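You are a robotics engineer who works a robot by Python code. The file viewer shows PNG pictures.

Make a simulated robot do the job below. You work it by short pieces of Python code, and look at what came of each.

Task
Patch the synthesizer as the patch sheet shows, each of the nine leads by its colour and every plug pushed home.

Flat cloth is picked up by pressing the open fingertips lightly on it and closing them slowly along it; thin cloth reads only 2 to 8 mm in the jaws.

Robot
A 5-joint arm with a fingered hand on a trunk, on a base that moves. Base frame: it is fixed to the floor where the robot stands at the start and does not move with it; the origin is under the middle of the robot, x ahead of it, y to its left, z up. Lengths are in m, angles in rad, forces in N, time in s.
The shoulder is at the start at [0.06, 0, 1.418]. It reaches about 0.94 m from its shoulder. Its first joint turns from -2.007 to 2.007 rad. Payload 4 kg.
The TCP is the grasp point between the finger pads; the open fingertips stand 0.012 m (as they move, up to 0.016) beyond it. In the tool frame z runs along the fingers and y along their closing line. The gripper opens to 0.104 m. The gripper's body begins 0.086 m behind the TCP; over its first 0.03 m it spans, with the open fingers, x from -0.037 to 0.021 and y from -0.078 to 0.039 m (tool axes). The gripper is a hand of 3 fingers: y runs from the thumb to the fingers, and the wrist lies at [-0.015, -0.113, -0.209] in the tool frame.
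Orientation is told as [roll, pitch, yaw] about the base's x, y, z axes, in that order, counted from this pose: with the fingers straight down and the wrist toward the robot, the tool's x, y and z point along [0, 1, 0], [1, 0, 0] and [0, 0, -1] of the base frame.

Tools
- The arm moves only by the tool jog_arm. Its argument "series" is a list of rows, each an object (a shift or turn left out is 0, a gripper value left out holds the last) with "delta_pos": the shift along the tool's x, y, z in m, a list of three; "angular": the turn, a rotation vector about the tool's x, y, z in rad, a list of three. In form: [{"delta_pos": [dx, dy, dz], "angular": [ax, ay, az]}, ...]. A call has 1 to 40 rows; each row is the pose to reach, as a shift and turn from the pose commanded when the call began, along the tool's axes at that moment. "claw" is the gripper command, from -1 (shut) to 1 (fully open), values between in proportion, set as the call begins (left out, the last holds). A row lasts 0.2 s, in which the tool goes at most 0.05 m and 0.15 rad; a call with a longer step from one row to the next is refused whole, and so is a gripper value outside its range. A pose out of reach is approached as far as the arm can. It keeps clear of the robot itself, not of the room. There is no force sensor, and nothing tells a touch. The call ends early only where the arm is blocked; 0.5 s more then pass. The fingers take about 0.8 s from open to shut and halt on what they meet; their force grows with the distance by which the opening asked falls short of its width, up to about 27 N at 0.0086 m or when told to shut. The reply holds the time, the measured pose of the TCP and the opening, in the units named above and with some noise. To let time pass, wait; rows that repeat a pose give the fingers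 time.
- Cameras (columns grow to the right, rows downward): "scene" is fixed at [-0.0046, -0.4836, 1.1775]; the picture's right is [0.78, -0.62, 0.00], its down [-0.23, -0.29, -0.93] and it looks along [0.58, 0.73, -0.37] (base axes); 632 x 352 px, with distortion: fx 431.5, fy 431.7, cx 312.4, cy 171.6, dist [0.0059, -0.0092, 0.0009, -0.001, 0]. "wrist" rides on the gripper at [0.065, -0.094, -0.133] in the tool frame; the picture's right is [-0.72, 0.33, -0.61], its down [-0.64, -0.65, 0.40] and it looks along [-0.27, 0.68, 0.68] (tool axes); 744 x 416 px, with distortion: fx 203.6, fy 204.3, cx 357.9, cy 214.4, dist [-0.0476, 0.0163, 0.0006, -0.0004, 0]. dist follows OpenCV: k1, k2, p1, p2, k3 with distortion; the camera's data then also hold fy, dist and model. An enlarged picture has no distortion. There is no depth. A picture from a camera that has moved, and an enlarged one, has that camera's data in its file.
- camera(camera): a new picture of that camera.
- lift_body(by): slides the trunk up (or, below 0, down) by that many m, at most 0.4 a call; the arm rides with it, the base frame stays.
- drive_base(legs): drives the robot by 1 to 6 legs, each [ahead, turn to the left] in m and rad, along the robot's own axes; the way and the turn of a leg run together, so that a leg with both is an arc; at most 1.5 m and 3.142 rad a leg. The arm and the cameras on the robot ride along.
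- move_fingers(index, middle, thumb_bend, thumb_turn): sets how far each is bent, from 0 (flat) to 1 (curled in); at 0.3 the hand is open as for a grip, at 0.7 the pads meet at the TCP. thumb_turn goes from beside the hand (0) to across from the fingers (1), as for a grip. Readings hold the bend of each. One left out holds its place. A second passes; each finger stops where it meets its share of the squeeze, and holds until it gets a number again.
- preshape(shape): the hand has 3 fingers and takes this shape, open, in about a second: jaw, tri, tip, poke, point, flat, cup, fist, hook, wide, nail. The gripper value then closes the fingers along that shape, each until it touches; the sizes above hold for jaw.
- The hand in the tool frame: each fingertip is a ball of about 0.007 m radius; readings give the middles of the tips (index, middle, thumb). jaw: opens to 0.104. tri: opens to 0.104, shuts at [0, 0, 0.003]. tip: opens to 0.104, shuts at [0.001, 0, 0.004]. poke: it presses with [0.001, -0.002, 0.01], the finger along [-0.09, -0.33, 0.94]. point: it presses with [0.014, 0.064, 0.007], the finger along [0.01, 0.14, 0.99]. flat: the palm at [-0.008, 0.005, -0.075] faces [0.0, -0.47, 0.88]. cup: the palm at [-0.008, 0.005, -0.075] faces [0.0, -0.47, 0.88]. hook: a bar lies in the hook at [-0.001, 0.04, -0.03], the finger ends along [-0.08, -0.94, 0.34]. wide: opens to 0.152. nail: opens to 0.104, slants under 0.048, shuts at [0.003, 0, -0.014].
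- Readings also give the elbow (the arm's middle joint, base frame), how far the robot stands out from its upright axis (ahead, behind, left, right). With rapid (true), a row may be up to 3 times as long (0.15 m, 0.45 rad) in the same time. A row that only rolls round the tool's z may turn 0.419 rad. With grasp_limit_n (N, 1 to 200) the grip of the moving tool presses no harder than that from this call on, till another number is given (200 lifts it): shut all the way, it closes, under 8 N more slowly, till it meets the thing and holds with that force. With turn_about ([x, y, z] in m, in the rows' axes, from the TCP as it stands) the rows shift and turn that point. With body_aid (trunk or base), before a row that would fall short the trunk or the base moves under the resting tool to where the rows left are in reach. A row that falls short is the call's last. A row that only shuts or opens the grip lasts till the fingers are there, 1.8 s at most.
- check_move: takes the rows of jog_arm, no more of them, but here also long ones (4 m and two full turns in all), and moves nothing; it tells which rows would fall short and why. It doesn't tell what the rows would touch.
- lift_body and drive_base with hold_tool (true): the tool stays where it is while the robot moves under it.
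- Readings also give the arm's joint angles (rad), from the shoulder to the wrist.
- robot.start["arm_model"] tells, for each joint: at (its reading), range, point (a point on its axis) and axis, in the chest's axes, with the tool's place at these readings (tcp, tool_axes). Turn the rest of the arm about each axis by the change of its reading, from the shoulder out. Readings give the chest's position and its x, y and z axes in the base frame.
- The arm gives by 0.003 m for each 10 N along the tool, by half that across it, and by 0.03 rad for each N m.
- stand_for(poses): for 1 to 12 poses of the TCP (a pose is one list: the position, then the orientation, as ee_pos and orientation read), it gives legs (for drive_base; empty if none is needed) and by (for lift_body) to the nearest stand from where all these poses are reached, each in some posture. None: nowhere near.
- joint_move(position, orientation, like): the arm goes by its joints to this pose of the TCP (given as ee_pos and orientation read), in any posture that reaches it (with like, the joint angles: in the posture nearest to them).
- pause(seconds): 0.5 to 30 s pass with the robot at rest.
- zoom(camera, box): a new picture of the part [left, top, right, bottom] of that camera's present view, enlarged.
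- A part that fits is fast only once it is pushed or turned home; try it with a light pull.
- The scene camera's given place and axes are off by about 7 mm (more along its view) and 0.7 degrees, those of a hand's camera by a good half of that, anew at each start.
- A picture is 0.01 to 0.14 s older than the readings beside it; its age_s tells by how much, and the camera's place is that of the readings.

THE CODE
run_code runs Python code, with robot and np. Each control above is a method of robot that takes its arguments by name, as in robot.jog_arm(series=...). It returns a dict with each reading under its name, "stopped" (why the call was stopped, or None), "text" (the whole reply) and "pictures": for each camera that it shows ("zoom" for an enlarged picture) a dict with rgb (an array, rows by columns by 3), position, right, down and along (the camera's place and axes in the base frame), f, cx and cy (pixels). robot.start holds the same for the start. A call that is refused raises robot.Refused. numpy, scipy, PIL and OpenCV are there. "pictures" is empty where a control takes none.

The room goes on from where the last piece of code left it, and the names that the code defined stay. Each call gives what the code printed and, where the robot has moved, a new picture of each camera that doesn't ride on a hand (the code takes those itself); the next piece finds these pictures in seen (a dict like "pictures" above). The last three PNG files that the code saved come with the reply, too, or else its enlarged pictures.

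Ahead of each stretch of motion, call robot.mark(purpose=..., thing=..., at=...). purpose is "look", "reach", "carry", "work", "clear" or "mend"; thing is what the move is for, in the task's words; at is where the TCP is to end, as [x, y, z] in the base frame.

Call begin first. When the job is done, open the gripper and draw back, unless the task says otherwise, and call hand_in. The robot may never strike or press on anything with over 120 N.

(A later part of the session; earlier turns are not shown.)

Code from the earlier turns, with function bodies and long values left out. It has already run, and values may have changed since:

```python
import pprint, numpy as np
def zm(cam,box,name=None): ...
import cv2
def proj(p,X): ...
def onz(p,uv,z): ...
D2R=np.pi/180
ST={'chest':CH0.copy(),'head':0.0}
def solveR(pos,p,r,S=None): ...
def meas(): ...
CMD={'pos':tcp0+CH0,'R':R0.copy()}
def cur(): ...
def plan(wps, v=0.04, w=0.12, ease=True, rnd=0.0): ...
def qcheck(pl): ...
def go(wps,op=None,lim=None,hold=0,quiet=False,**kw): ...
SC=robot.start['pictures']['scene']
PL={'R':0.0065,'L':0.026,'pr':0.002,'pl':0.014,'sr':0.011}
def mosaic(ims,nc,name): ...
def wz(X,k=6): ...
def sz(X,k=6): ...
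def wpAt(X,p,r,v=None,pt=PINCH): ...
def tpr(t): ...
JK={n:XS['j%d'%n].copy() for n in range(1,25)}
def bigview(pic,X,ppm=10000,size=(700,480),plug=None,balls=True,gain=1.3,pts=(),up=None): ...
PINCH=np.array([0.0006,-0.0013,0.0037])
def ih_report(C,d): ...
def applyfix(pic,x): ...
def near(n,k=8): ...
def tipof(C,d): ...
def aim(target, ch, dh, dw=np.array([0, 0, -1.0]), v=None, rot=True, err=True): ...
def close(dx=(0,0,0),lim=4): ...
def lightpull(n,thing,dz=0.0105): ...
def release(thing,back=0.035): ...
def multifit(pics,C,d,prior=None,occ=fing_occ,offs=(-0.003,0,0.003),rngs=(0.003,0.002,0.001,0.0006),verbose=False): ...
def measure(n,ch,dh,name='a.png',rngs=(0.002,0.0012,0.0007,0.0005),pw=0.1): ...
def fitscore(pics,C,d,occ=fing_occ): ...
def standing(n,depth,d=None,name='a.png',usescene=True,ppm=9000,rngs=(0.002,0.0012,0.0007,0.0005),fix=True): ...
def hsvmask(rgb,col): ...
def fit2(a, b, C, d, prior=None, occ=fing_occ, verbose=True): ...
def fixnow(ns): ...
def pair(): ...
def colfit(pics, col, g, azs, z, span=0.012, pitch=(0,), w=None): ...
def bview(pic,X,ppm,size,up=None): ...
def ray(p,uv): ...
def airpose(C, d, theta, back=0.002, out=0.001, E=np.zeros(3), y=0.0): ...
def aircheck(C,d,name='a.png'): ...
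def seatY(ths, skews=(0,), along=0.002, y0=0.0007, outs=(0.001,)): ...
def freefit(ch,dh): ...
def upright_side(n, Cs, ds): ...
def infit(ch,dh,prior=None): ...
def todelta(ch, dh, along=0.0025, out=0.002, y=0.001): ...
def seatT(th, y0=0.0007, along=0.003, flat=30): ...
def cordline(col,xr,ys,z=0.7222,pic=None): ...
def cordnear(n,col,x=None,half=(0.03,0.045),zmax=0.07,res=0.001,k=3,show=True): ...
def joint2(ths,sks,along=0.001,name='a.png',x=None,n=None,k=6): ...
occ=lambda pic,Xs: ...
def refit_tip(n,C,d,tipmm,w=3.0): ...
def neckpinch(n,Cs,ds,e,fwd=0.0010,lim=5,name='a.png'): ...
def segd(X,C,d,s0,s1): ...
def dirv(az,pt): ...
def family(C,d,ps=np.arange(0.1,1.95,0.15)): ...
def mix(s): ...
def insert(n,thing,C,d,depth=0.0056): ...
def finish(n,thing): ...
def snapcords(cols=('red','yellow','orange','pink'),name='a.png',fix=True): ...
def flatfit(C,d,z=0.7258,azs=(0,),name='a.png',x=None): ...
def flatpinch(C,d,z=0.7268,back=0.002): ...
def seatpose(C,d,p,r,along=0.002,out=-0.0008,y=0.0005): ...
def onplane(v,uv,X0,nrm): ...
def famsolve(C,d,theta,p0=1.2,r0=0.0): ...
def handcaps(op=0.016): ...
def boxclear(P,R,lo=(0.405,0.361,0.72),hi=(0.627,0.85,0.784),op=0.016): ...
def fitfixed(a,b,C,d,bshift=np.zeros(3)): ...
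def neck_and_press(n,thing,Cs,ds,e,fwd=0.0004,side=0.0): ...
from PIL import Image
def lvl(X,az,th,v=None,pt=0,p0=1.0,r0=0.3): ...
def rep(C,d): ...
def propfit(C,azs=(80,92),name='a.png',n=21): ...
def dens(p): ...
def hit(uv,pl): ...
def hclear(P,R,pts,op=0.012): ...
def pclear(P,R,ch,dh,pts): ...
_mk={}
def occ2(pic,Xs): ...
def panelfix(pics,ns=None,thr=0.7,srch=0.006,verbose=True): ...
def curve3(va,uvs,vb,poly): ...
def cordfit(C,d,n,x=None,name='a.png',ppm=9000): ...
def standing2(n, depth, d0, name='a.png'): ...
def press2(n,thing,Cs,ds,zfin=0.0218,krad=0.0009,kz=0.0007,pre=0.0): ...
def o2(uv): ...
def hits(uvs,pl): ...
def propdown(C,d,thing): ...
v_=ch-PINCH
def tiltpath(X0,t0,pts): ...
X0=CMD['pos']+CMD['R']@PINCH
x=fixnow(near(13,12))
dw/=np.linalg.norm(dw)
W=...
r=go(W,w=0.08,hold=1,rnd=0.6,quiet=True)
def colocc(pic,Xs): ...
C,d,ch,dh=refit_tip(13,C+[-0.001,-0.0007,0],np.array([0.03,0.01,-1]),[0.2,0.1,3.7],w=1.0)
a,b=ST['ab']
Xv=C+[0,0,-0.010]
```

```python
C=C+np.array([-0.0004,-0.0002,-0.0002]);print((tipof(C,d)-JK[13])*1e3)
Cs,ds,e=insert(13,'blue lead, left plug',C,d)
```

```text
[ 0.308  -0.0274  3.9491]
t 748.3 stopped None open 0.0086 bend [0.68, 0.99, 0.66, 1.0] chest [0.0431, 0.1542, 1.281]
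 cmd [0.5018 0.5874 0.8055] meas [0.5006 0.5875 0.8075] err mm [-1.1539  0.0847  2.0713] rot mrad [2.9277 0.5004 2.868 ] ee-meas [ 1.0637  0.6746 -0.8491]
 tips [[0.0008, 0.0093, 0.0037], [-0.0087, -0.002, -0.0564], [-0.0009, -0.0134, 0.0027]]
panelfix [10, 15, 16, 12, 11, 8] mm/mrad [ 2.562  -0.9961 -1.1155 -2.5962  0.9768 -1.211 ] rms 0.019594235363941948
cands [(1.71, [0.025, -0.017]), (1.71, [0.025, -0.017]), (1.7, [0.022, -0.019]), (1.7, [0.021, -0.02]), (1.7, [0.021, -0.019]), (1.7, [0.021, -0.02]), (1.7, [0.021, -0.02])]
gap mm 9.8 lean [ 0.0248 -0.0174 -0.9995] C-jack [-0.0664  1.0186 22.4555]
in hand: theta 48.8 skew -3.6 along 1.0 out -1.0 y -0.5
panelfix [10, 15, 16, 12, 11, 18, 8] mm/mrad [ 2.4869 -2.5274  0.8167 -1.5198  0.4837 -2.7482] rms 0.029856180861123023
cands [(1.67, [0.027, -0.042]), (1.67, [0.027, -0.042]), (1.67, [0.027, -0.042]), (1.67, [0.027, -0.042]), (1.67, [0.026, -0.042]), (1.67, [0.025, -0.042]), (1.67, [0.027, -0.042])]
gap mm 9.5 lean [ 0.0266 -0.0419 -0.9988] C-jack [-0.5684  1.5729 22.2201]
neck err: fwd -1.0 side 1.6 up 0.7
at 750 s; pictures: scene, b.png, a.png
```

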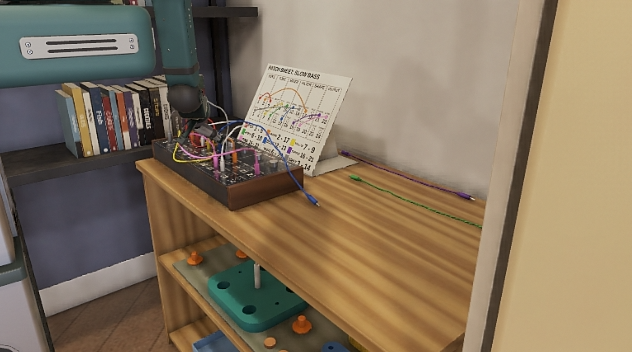

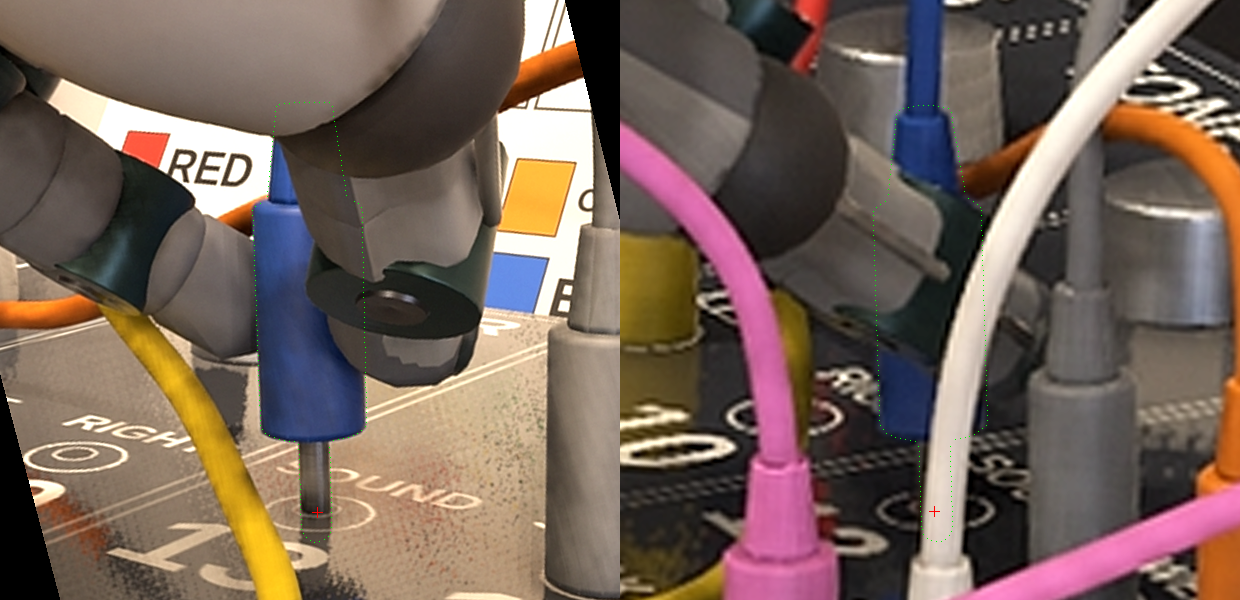

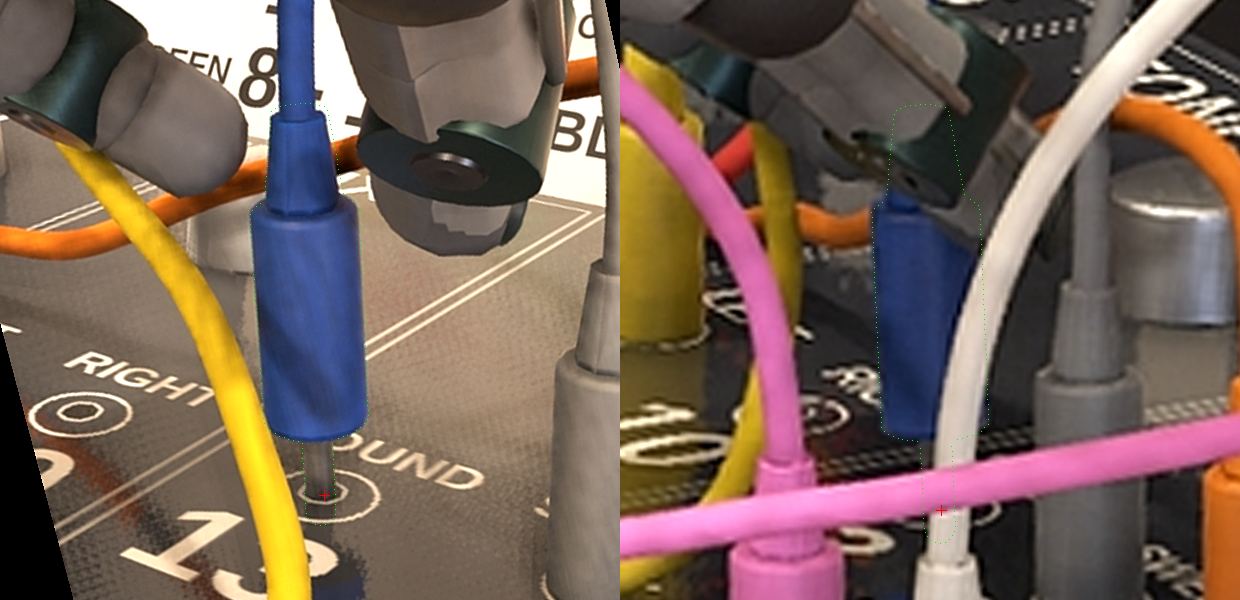

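```python
Cs,ds,e=neck_and_press(13,'blue lead, left plug',Cs,ds,e+[0,0,0.0006]-0.0012*ST['R'][:,1],fwd=0.0008,side=0.0009)
```

```text
neck pinch 17.9 [[0.0024, 0.0069, 0.004], [-0.0087, -0.0038, -0.0499], [0.0, -0.011, 0.0027]]
panelfix [10, 15, 16, 12, 11, 18, 8] mm/mrad [ 2.5493 -0.8709 -1.0564 -1.6163  1.6676 -2.2123] rms 0.03138185935854823
cands [(1.71, [0.003, -0.049]), (1.71, [0.004, -0.048]), (1.7, [0.003, -0.049]), (1.7, [0.003, -0.049]), (1.7, [0.004, -0.048]), (1.7, [0.007, -0.047]), (1.69, [0.005, -0.048])]
gap mm 9.4 lean [ 0.0032 -0.0486 -0.9988] C-jack [-0.1682  1.5083 22.1202]
neck err: fwd 0.6 side 0.7 up -1.5
None [[0.0024, 0.0069, 0.004], [-0.0091, -0.0032, -0.0583], [-0.003, -0.0085, 0.0034]]
pinch-jack [-0.5213 -0.294  29.6738] true-cmd [2.3348 0.9599 7.6421] chest tilt 0.001 0.0006
deflection 7.9 pinch height 29.7
at 754 s; pictures: scene, b.png, a.png
```

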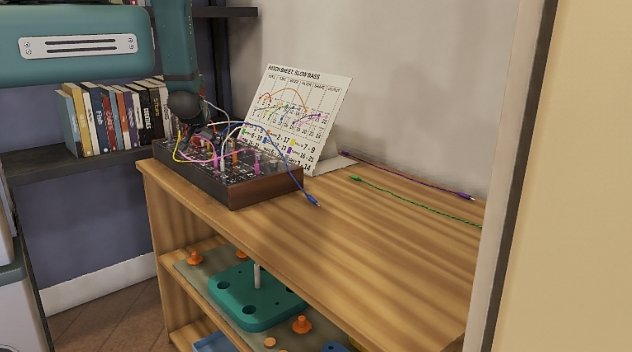

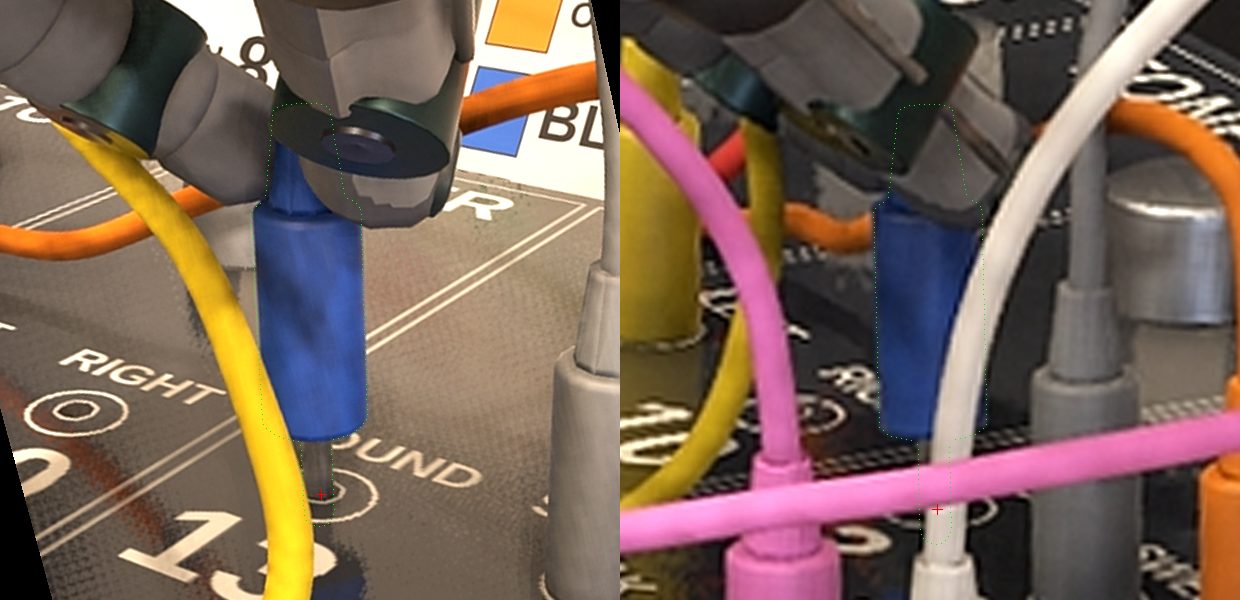

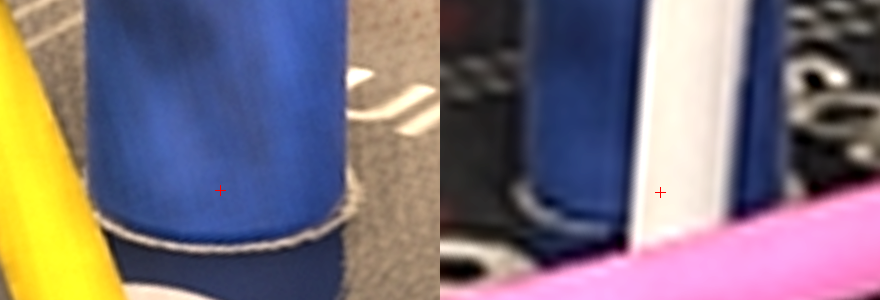

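```python
ims=lightpull(13,'blue lead, left plug in jack 13',dz=ST['defl']+0.004);mosaic(ims,2,'c.png')
Cs,ds=standing(13,0.0135,ppm=12000,name='b.png');gap=((Cs+ds*PL['L']/2)[2]-JK[13][2])*1e3
assert gap<0.6
r=release('blue lead, left plug in jack 13',0.022)
z=zm('scene',[140,80,360,230],'b.png')
Xh=np.array([0.59,0.30,0.745]);b=sz(Xh,6);vb=bview(b,Xh,5000,(620,520),up=[0,0,1])
Image.fromarray(np.clip(vb['rgb']*1.2,0,255).astype(np.uint8)).save('a.png')
```

```text
pinch-jack [-1.0911 -1.7062 32.5136] true-cmd [ 1.7939 -0.416  -1.3739] chest tilt 0.0 -0.0005
panelfix [10, 15, 16, 12, 11, 8] mm/mrad [ 0.8235 -2.3003 -1.1638 -1.8383  1.6222 -0.7488] rms 0.02892446490280477
cands [(1.68, [-0.033, 0.006]), (1.68, [-0.032, 0.006]), (1.67, [-0.033, 0.005]), (1.67, [-0.035, 0.005]), (1.67, [-0.034, 0.005]), (1.66, [-0.035, 0.003]), (1.66, [-0.035, 0.003])]
gap mm -0.4 lean [-0.0326  0.006  -0.9995] C-jack [ 0.3695  0.1531 12.2611]
at 756 s; pictures: scene, c.png, b.png, a.png
```

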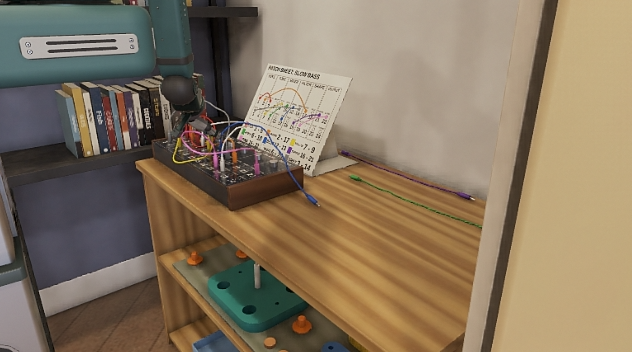

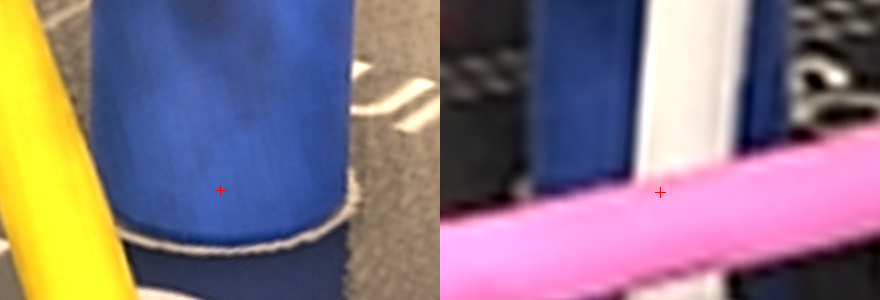

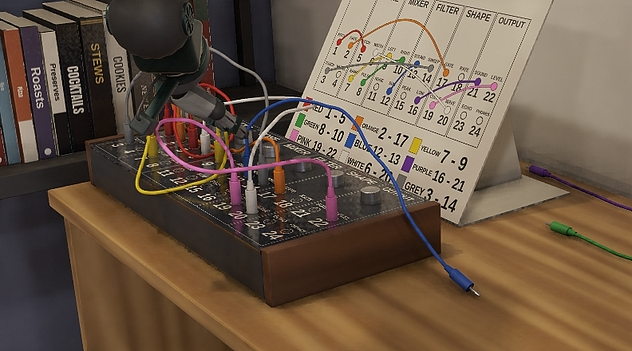

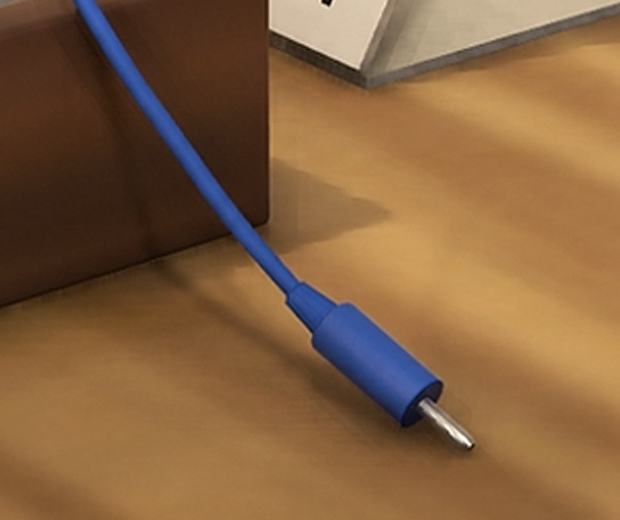

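```python
ST['occcols']=();res=[]
T=onz(vb,(470,445),0.7215);print(T)
for az,pt in ((-85,-22),(-85,-30),(-75,-28),(-95,-24)):
    d0=dirv(az,pt);pr=lambda C,d:[(tipof(C,d)[2]-0.7212)*5e3]
    C1,d1=multifit([b],T-0.0262*d0,d0,prior=pr,occ=None);res.append((fitscore([b],C1,d1,None),C1,d1));print(round(res[-1][0],3),end=' ');rep(C1,d1)
s,CF,dF=max(res,key=lambda t:t[0])
Image.fromarray(bigview(b,CF,7000,(620,460),plug=(CF,dF),balls=False,up=[0,0,1])).save('a.png')
fam=family(CF,dF,ps=np.arange(0.9,1.8,0.15))
```

```text
[0.5928 0.2521 0.7215]
0.852 [0.592  0.2803 0.7286] az -85.4 pitch -16.6 neck end [0.5902 0.3029 0.7354] tip [0.594  0.2552 0.7211]
0.852 [0.5916 0.2799 0.7289] az -84.8 pitch -17.2 neck end [0.5896 0.3025 0.7359] tip [0.5939 0.255  0.7211]
0.853 [0.5917 0.28   0.7288] az -84.9 pitch -17.1 neck end [0.5897 0.3026 0.7358] tip [0.5939 0.2551 0.7211]
0.844 [0.5913 0.2796 0.7292] az -84.1 pitch -17.9 neck end [0.5889 0.302  0.7364] tip [0.5938 0.2548 0.7211]
p 0.90 r 0.17 theta -79 y [1.   0.08 0.02] z [ 0.01  0.1  -0.99] 
p 1.05 r 0.11 theta -76 y [ 0.98  0.13 -0.13] z [-0.13  0.04 -0.99] 
p 1.20 r 0.06 theta -73 y [ 0.95  0.17 -0.27] z [-0.27 -0.03 -0.96] 
p 1.35 r -0.00 theta -71 y [ 0.89  0.21 -0.41] z [-0.4  -0.09 -0.91] 
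p 1.50 r -0.06 theta -69 y [ 0.8   0.24 -0.54] z [-0.52 -0.16 -0.84] 
p 1.65 r -0.12 theta -68 y [ 0.7   0.27 -0.66] z [-0.62 -0.22 -0.75]
at 756 s; pictures: a.png
```

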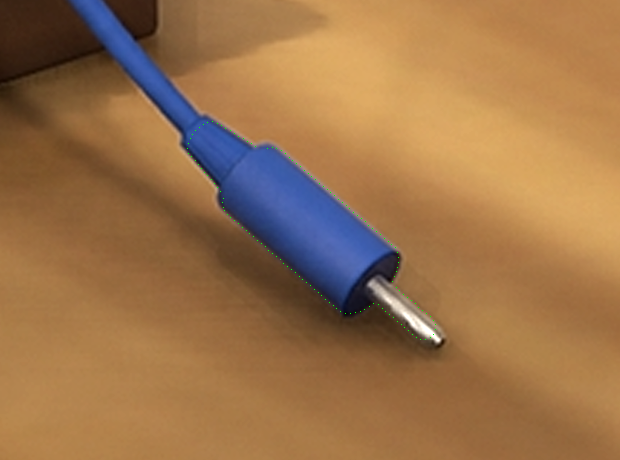

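```python
pg,rg=1.0,0.12
wg=wpAt(CF-0.002*dF,pg,rg);Rg=solveR(*wg)[0]
robot.mark(purpose='reach',thing='blue lead, right plug',at=[float(v) for v in wg[0]])
P_,p_,r_=cur()
W=[(P_+[-0.012,0.003,0.06],p_,r_,0.035),(np.array([0.468,0.565,0.955]),0.72,-0.68,0.045),(np.array([0.505,0.42,0.96]),0.9,-0.2,0.048),(np.array([0.578,0.285,0.86]),pg,rg,0.048),(wg[0]-Rg[:,2]*0.05,pg,rg,0.04),(wg[0]-Rg[:,2]*0.019,pg,rg,0.02)]
r=go(W,w=0.13,rnd=0.9,op=0.018,lim=4,hold=1,quiet=True);print(r['t'],r['fingertips'])
P,R=meas();ST['P'],ST['R']=P,R
a=wz(CF,5);b=sz(CF,6);res=[]
for az,pt in ((-85,-17),(-78,-27)):
    d0=dirv(az,pt);C,d,Cs_,ds_=fit2(a,b,tipof(CF,dF)-0.0262*d0,d0,verbose=False);C,d,Cs_,ds_=fit2(a,b,C,d,verbose=False);s=fitscore([a],Cs_[0],ds_[0])+fitscore([b],Cs_[1],ds_[1]);res.append((s,C,d,Cs_,ds_));print(round(s,2),end=' ');rep(C,d)
s,C,d,Cs_,ds_=max(res,key=lambda t:t[0]);ch,dh=ih_report(C,d)
mosaic([bigview(p,C,7000,(620,520),plug=(c_,d_),up=[0,0,1]) for p,c_,d_ in zip((a,b),Cs_,ds_)],2,'a.png')
z=zm('scene',[140,80,360,230],'b.png')
```

```text
761.1 [[0.0004, 0.0166, 0.0042], [-0.0085, -0.0029, -0.0465], [-0.0003, -0.0168, 0.0028]]
1.79 [0.5888 0.276  0.7314] az -68.0 pitch -33.0 neck end [0.5813 0.2944 0.7443] tip [0.597  0.2556 0.7171]
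1.59 [0.5888 0.276  0.7316] az -75.3 pitch -26.4 neck end [0.5834 0.2966 0.7421] tip [0.5947 0.2533 0.7199]
in hand: theta -60.6 skew 14.8 along 11.1 out 12.5 y -6.6
at 761 s; pictures: scene, a.png, b.png
```

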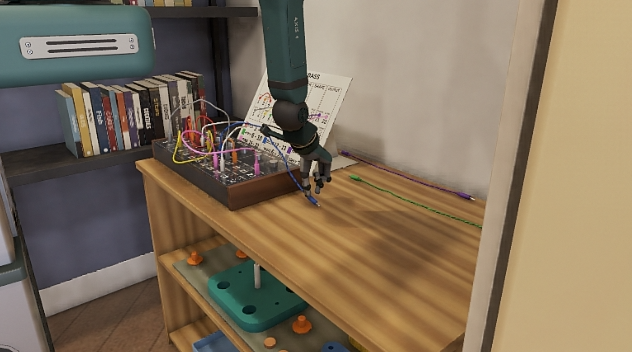

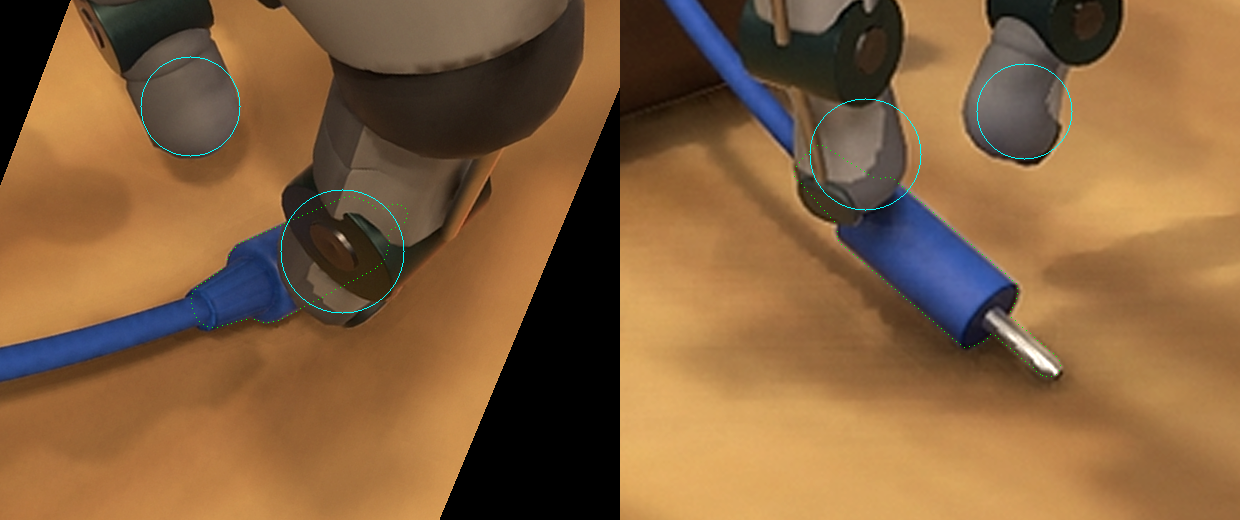

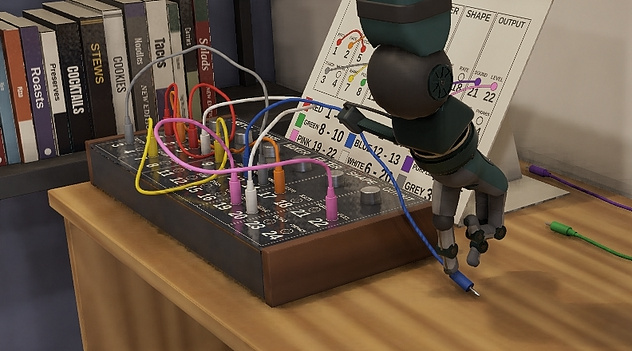

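```python
ST['P0']=P.copy();xs=np.array([-0.0012,0.0006,-0.0012,0,0,0]);a2=applyfix(a,xs);ST['P']=P+xs[:3];res=[]
for az,pt in ((-78,-24),(-72,-29),(-66,-34)):
    d0=dirv(az,pt);C1,d1=multifit([a2,b],np.array([0.592,0.252,0.7212])-0.0262*d0,d0,prior=lambda C,d:[(tipof(C,d)[2]-0.7212)*5e3]);s=fitscore([a2],C1,d1)+fitscore([b],C1,d1);res.append((s,C1,d1));print(round(s,2),end=' ');rep(C1,d1)
s,C,d=max(res,key=lambda t:t[0]);ih_report(C,d)
mosaic([bigview(p,C,7000,(620,520),plug=(C,d),up=[0,0,1]) for p in (a2,b)],2,'a.png')
fam=family(C,d,ps=np.arange(0.9,1.8,0.1))
```

```text
1.51 [0.5873 0.2751 0.7321] az -77.0 pitch -24.1 neck end [0.5825 0.2962 0.7418] tip [0.5927 0.2518 0.7214]
1.52 [0.5873 0.2751 0.7321] az -77.0 pitch -24.2 neck end [0.5825 0.2961 0.7418] tip [0.5927 0.2518 0.7213]
1.63 [0.5815 0.2696 0.7372] az -58.2 pitch -37.4 neck end [0.5716 0.2856 0.7516] tip [0.5925 0.2519 0.7213]
in hand: theta -54.8 skew 22.2 along 9.1 out 2.2 y -14.6
p 0.90 r -0.41 theta -38 y [ 0.84  0.54 -0.02] z [ 0.12 -0.22 -0.97] 
p 1.00 r -0.51 theta -37 y [ 0.79  0.61 -0.13] z [ 0.06 -0.29 -0.96] 
p 1.10 r -0.61 theta -36 y [ 0.71  0.66 -0.24] z [ 0.01 -0.35 -0.94] 
p 1.20 r -0.69 theta -36 y [ 0.63  0.7  -0.34] z [-0.04 -0.41 -0.91] 
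p 1.30 r -0.76 theta -36 y [ 0.55  0.72 -0.43] z [-0.09 -0.45 -0.89] 
p 1.40 r -0.82 theta -37 y [ 0.46  0.73 -0.5 ] z [-0.14 -0.5  -0.86] 
p 1.50 r -0.87 theta -39 y [ 0.37  0.74 -0.56] z [-0.19 -0.53 -0.82] 
p 1.60 r -0.90 theta -41 y [ 0.29  0.73 -0.62] z [-0.25 -0.56 -0.79] 
p 1.70 r -0.92 theta -44 y [ 0.21  0.72 -0.66] z [-0.31 -0.59 -0.75]
at 761 s; pictures: a.png
```

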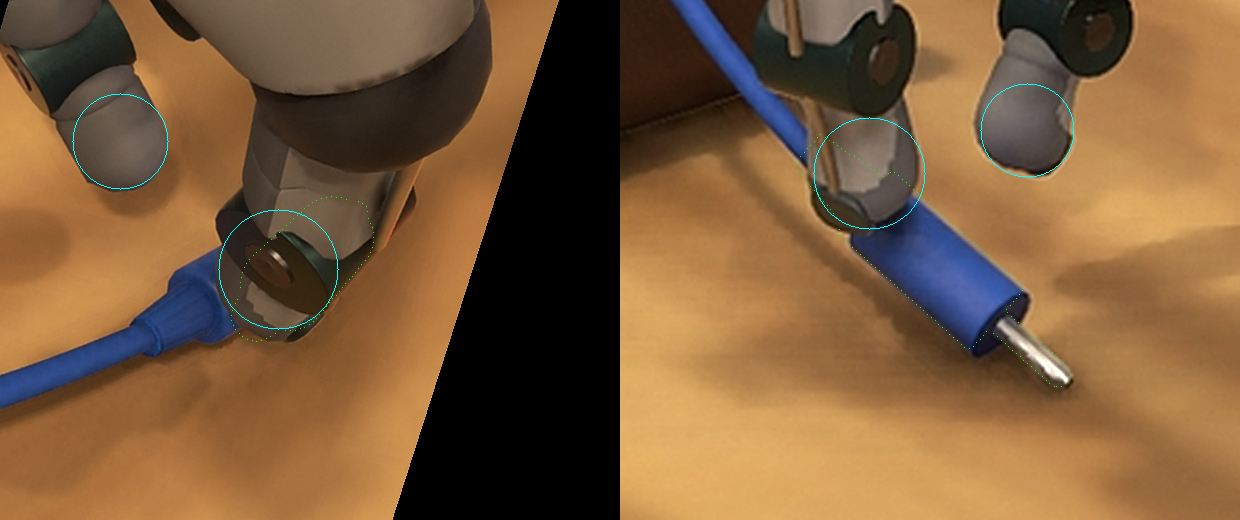

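```python
s,C,d=res[0]
pg,rg=famsolve(C,d,-65*D2R,1.05,0.0);print(pg,rg)
wg=seatpose(C,d,pg,rg,along=0.0015,out=-0.0005,y=0.0003);Rg=solveR(*wg)[0]
r=go([(wg[0]-Rg[:,2]*0.010,pg,rg,0.012),wg+(0.006,)],w=0.08,rnd=0.4,quiet=True)
r=close(lim=2)
def tabfit(C,d,name='a.png',onTable=True,alts=((0,0),)):
    P,R=meas();ST['P0']=P.copy();xs=np.r_[CMD['pos']+ST['Etab']-P,0,0,0];xs[:3]=0.5*xs[:3]+0.5*np.array([-0.0005,0,-0.0015]);ST['P'],ST['R']=P+xs[:3],R
    a=applyfix(wz(C,6),xs);b=sz(C,6);res=[];az0=np.arctan2(d[1],d[0])/D2R;pt0=np.arcsin(d[2])/D2R
    for da,dp in alts:
        d0=dirv(az0+da,pt0+dp);C1,d1=multifit([a,b],C,d0,prior=(lambda C,d:[(tipof(C,d)[2]-0.7212)*3e3]) if onTable else None,offs=(-0.002,0,0.002));res.append((fitscore([a],C1,d1)+fitscore([b],C1,d1),C1,d1));print(round(res[-1][0],2),end=' ');rep(C1,d1)
    s,C,d=max(res,key=lambda t:t[0]);ch,dh=ih_report(C,d)
    mosaic([bigview(p,C,8000,(620,520),plug=(C,d)) for p in (a,b)],2,name);return C,d,ch,dh
ST['Etab']=np.array([-0.0005,0.0003,-0.0002])
C,d,ch,dh=tabfit(C,d)
```

```text
0.9591611125359821 -0.025881904207215575
planned theta -64.9 skew -0.1
t 764.1 stopped None open 0.0079 bend [0.65, 0.95, 0.67, 1.0] chest [0.0431, 0.1538, 1.282]
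 cmd [0.5881 0.2769 0.7373] meas [0.5878 0.2777 0.7386] err mm [-0.2702  0.7975  1.2543] rot mrad [-0.0098  4.4641  0.8334] ee-meas [ 0.0675  0.5484 -1.567 ]
 tips [[0.0006, 0.0109, 0.0038], [-0.0094, -0.003, -0.0499], [-0.0003, -0.0123, 0.0034]]
1.64 [0.5879 0.2758 0.7319] az -77.0 pitch -23.4 neck end [0.5831 0.297  0.7414] tip [0.5933 0.2524 0.7215]
in hand: theta -65.8 skew -0.2 along 2.6 out 0.4 y 1.6
at 764 s; pictures: scene, a.png
```

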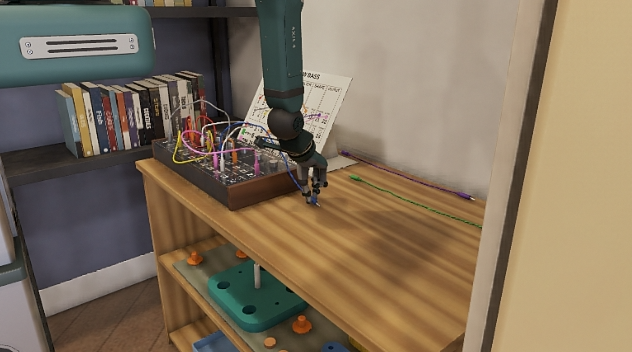

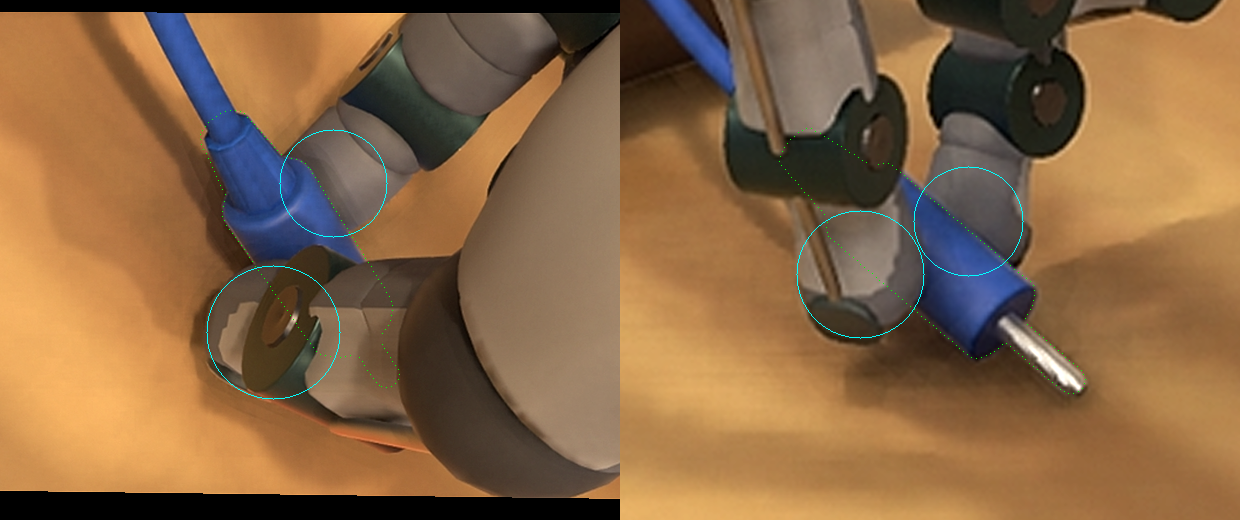

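```python
Tt=np.array([0.585,0.302,0.7212]);T0=tipof(C,d)
W=[aim(T0+[0,0.001,0.007],ch,dh,dw=d,v=0.007),aim((T0+Tt)/2+[0,0,0.010],ch,dh,dw=dirv(-76,-36),v=0.016),aim(Tt+[0,0.002,0.005],ch,dh,dw=dirv(-75,-48),v=0.014),aim(Tt,ch,dh,dw=dirv(-75,-47),v=0.004)]
for w_ in W:
    R=solveR(*w_[:3])[0];print(np.round(w_[0],4),np.round(w_[1:3],2),'y',np.round(R[:,1],2),'z',np.round(R[:,2],2),boxclear(w_[0],R).min())
robot.mark(purpose='carry',thing='blue lead, right plug stood up for a steeper grip',at=[float(v) for v in W[-1][0]])
r=go(W,op=0,lim=3,w=0.09,rnd=0.6,hold=1,quiet=True);print(r['t'],r['fingertips'])
d1=dirv(-75,-45);C,d,ch,dh=tabfit(Tt-0.0262*d1,d1,name='b.png',onTable=False,alts=((0,0),(0,6)))
```

```text
[0.5881 0.2779 0.7443] [ 0.96 -0.02] y [ 0.97  0.24 -0.04] z [-0.03 -0.02 -1.  ] 55.2
[0.5828 0.2975 0.752 ] [0.59 0.28] y [0.95 0.02 0.3 ] z [ 0.29  0.24 -0.93] 54.3
[0.5789 0.3197 0.7508] [0.47 0.52] y [ 0.93 -0.14  0.35] z [ 0.38  0.42 -0.83] 29.2
[0.5788 0.3181 0.7455] [0.47 0.5 ] y [ 0.93 -0.13  0.35] z [ 0.37  0.4  -0.84] 31.1
766.8 [[0.0007, 0.0111, 0.0049], [-0.0085, -0.0026, -0.0523], [-0.0003, -0.0123, 0.0034]]
1.61 [0.5812 0.3202 0.7405] az -70.1 pitch -49.5 neck end [0.576  0.3346 0.7585] tip [0.587  0.3042 0.7205]
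1.6 [0.5813 0.3202 0.7405] az -70.0 pitch -49.6 neck end [0.576  0.3346 0.7585] tip [0.5871 0.3042 0.7205]
in hand: theta -61.9 skew 1.2 along 2.4 out 1.4 y 1.7
at 767 s; pictures: scene, b.png
```

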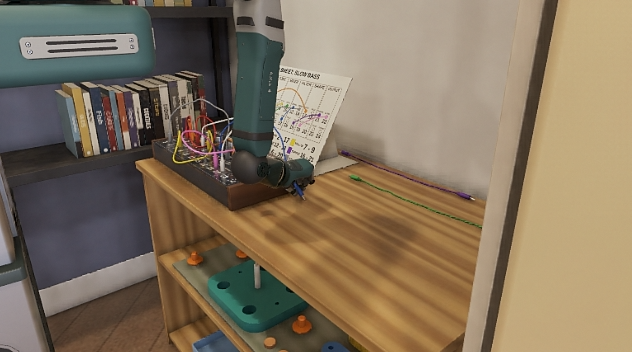

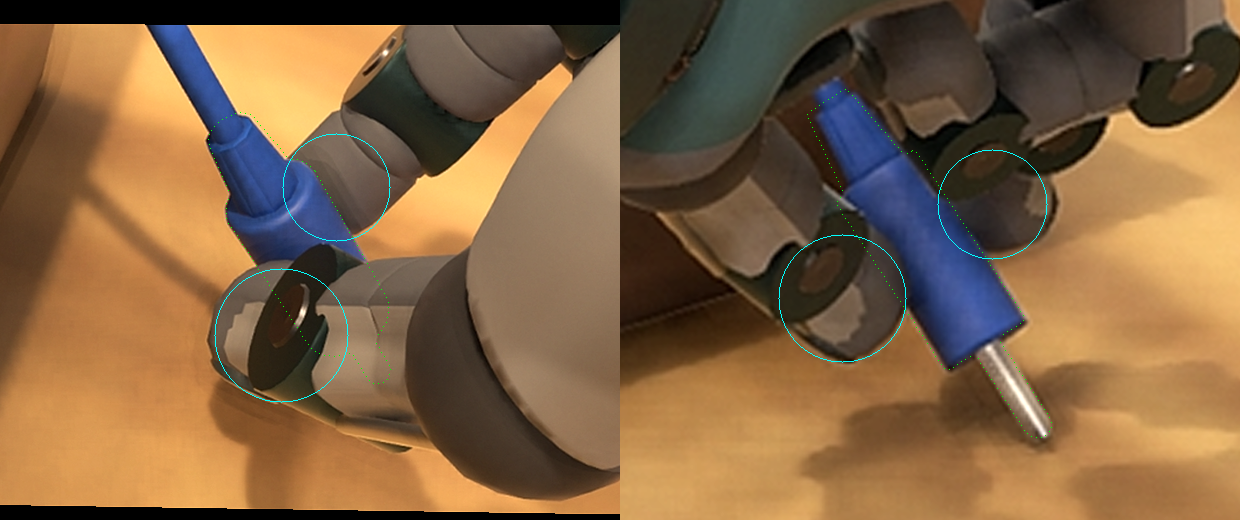

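```python
Tt=tipof(C,d)+[0,0,0.0007];d1=dirv(-72,-43);C1=Tt-0.0262*d1
pg,rg=famsolve(C1,d1,-43*D2R,0.85,-0.1);print(pg,rg)
P_,p_,r_=cur();X0=CMD['pos']+CMD['R']@PINCH
wg=seatpose(C1,d1,pg,rg,along=0.002,out=-0.0003,y=0.0003);Rg=solveR(*wg)[0];X1=wg[0]+Rg@PINCH;print(X0,X1,boxclear(wg[0],Rg))
W=[wpAt(X0+[0,0,0.0003],p_,r_,0.0003)]+[wpAt(X0+(X1-X0)*s,p_+(pg-p_)*s,r_+(rg-r_)*s) for s in (0.25,0.5,0.75,1)]
robot.mark(purpose='reach',thing='blue lead, right plug, steeper grip',at=[float(v) for v in wg[0]])
r=go(W,op=0.018,lim=4,w=0.11,hold=1,quiet=True);print(r['t'],r['fingertips'])
C,d,ch,dh=tabfit(C1,d1,alts=((0,0),(0,6),(-6,10),(5,-4)))
```

```text
1.0380092805526373 -0.12434959478217283
planned theta -43.1 skew 0.1
[0.579  0.3203 0.7422] [0.5806 0.3234 0.7401] [35.3 31.8 33.5 30.9 19.2  4.4 -1.3 30.6 19.2]
770.7 [[-0.0005, 0.0152, 0.0041], [-0.0082, -0.0041, -0.0478], [-0.0001, -0.0167, 0.0029]]
1.17 [0.5802 0.3189 0.7389] az -93.3 pitch -42.6 neck end [0.5812 0.3363 0.755 ] tip [0.5791 0.2996 0.7212]
1.26 [0.5788 0.317  0.74  ] az -88.3 pitch -45.7 neck end [0.5783 0.3335 0.7569] tip [0.5794 0.2987 0.7212]
1.28 [0.5788 0.3169 0.7398] az -90.3 pitch -45.0 neck end [0.5789 0.3336 0.7565] tip [0.5787 0.2983 0.7213]
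1.16 [0.5792 0.317  0.739 ] az -93.5 pitch -42.4 neck end [0.5803 0.3344 0.755 ] tip [0.578  0.2977 0.7214]
in hand: theta -37.5 skew -12.3 along 5.5 out -3.9 y -2.1
at 771 s; pictures: scene, a.png
```

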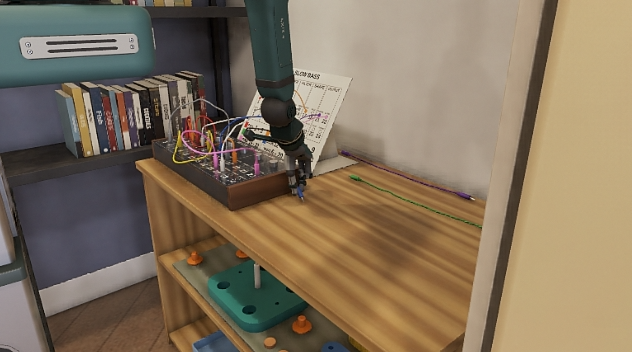

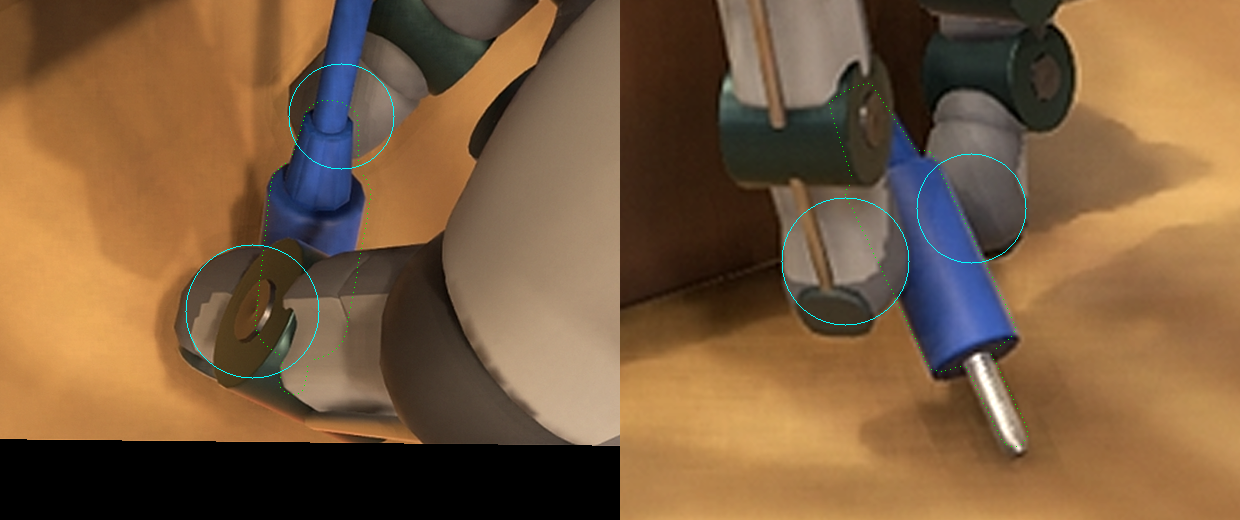

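```python
xs=np.r_[ST['P']-ST['P0'],0,0,0];a=applyfix(wz(C,6),xs);b=sz(C,6)
va=bview(a,C,8000,(620,520));vb=bview(b,C,8000,(620,520))
T=onz(vb,(1019-620,451),0.7212);o,dd=ray(va,(333,126));dd=dd/np.linalg.norm(dd)
s_=np.linspace(0.1,0.22,1200);X=o+np.outer(s_,dd);D=np.linalg.norm(X-T,axis=1);i=np.where(D<0.0495)[0][0];N=X[i];print(T,N,proj(vb,N)+[620,0])
d0=(T-N)/np.linalg.norm(T-N);C0=T-0.026*d0;rep(C0,d0)
C,d,Cs_,ds_=fit2(a,b,C0,d0);ih_report(C,d);ih_report(C0,d0)
mosaic([bigview(p,C0,8000,(620,520),plug=(c_,d_)) for p,c_,d_ in zip((a,b),Cs_,ds_)]+[bigview(p,C0,8000,(620,520),plug=(C0,d0)) for p in (a,b)],2,'a.png')
```

```text
[0.5776 0.2969 0.7212] [0.5794 0.3325 0.7555] [[858.6651 104.6376]]
[0.5785 0.3156 0.7392] az -92.9 pitch -43.9 neck end [0.5794 0.3327 0.7557] tip [0.5775 0.2968 0.7211]
view score 0.92 [0.5792 0.3177 0.7391] az -74.3 pitch -52.1
view score 0.84 [0.5784 0.3162 0.7401] az -80.4 pitch -54.5
joined [0.5793 0.3177 0.7392] miss [0.2 0.2] az -85.0 pitch -49.5 tip [0.5808 0.3007 0.7193]
in hand: theta -34.5 skew -7.3 along 5.0 out -3.5 y -1.8
in hand: theta -37.8 skew -14.4 along 6.9 out -4.2 y -2.3
at 771 s; pictures: a.png
```

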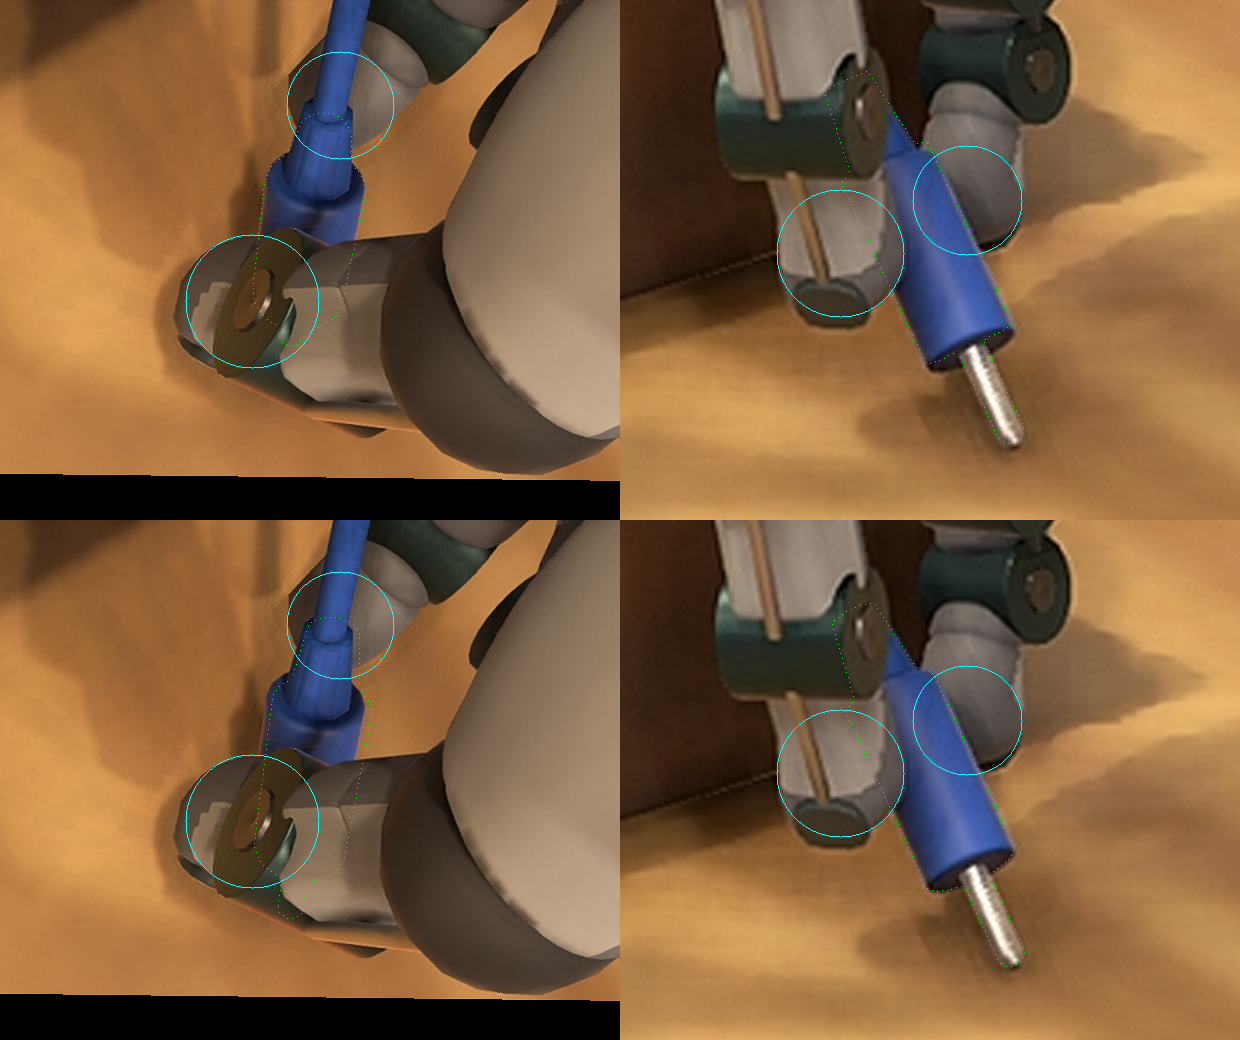

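```python
C=np.array([0.5789,0.3170,0.7397]);d=dirv(-86,-47.5)
pg,rg=famsolve(C,d,-41*D2R,1.0,0.0);print(pg,rg)
wg=seatpose(C,d,pg,rg,along=0.002,out=-0.0008,y=0.0);Rg=solveR(*wg)[0];print(boxclear(wg[0],Rg))
r=go([wg],v=0.004,w=0.07,hold=1,quiet=True)
r=close(lim=2)
P,R=meas();ST['P0']=P.copy();ST['P'],ST['R']=P+xs[:3],R
a=applyfix(wz(C,6),xs);b=sz(C,6)
C,d,Cs_,ds_=fit2(a,b,C,d);ch,dh=ih_report(C,d)
mosaic([bigview(p,C,8000,(620,520),plug=(c_,d_)) for p,c_,d_ in zip((a,b),Cs_,ds_)],2,'a.png')
```

```text
1.1373667834792458 -0.0017408183159776788
planned theta -41.0 skew -0.1
[38.9 35.2 37.1 35.5 27.2 15.   9.2 38.  30.2]
t 773.5 stopped None open 0.0067 bend [0.66, 0.95, 0.67, 1.0] chest [0.043, 0.1538, 1.282]
 cmd [0.5807 0.3186 0.7437] meas [0.5806 0.3194 0.7452] err mm [-0.1339  0.8184  1.4553] rot mrad [ 1.7201 -1.1435 -2.7171] ee-meas [-0.1988  1.1    -1.0988]
 tips [[0.0008, 0.0098, 0.0038], [-0.0078, -0.0044, -0.0513], [-0.0005, -0.0125, 0.0031]]
view score 0.94 [0.579  0.3176 0.7395] az -77.3 pitch -51.9
view score 0.91 [0.5795 0.3167 0.7397] az -74.6 pitch -55.0
joined [0.5796 0.3174 0.7392] miss [0.4 0.4] az -78.1 pitch -52.2 tip [0.5829 0.3016 0.7185]
in hand: theta -37.9 skew 6.1 along 1.9 out -1.7 y 1.3
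at 774 s; pictures: scene, a.png
```

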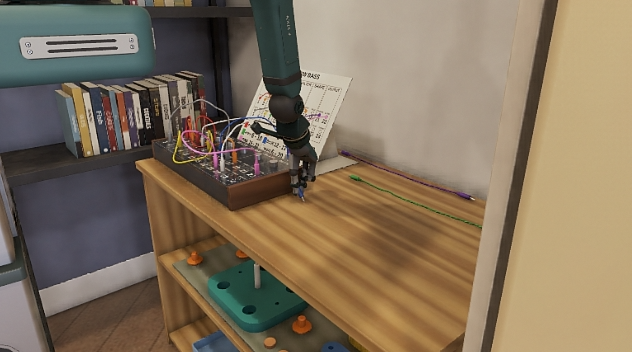

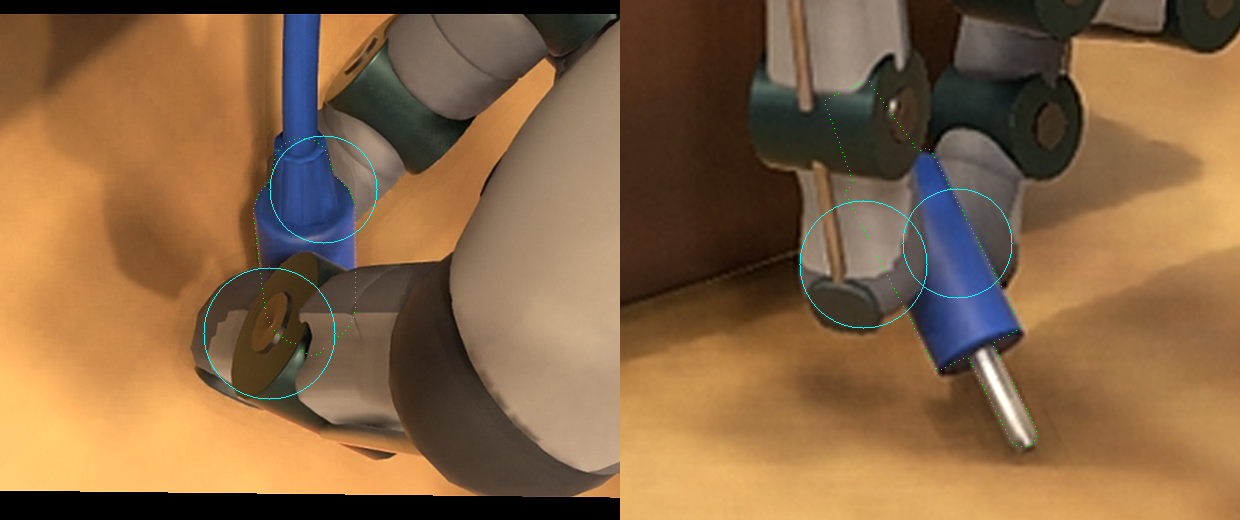

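```python
robot.mark(purpose='carry',thing='blue lead, right plug to jack 12',at=[float(v) for v in JK[12]+[0,0,0.045]])
P_,p_,r_=cur();X0=CMD['pos']+CMD['R']@PINCH;pe,re=tpr(43*D2R)
W=[wpAt(X0+[0,-0.001,0.018],*mix(0),0.012),wpAt([0.577,0.33,0.815],*mix(0.12)),wpAt([0.55,0.385,0.888],*mix(0.42)),wpAt([0.505,0.455,0.932],*mix(0.75)),wpAt([0.462,0.535,0.935],*mix(1)),wpAt([0.443,0.603,0.90],*mix(1),0.025),wpAt([0.445,0.620,0.848],*mix(1),0.018)]
pl=plan(W,v=0.03,w=0.11,rnd=1.0);print(len(pl),qcheck(pl))
r=go(W,op=0,lim=5,v=0.03,w=0.11,rnd=1.0,hold=1,quiet=True);print(r['t'],r['opening'],r['fingertips'])
Image.fromarray(robot.camera(camera='wrist')['pictures']['wrist']['rgb']).resize((1488,832),Image.LANCZOS).save('c.png')
ST['occcols']=('pink','orange','yellow','white');ST['fix0']=np.array([0.0014,-0.0016,-0.0015,0,0,0.])
x=fixnow(near(12,10))
C,d,ch,dh=joint2([-40,-50],[-6,5],along=0.0015,x=x,n=12)
z=zm('scene',[110,60,310,200],'b.png')
```

```text
21 []
778.1 0.0066 [[0.0008, 0.0098, 0.0038], [-0.0074, -0.0029, -0.0563], [0.0, -0.0121, 0.0031]]
panelfix [12, 11, 15, 8, 16] mm/mrad [ 1.9155 -2.2254 -2.2982 -0.706  -0.1523 -0.8019] rms 0.018460275044989444
scores [1.75, 1.75, 1.74, 0.88] d [-0.0696 -0.0085 -0.9975] in hand: theta -43.1 skew -3.7 along 1.3 out -2.8 y -0.1
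tip-jack [-3.9629 -4.2702 38.7624]
at 778 s; pictures: scene, c.png, a.png, b.png
```

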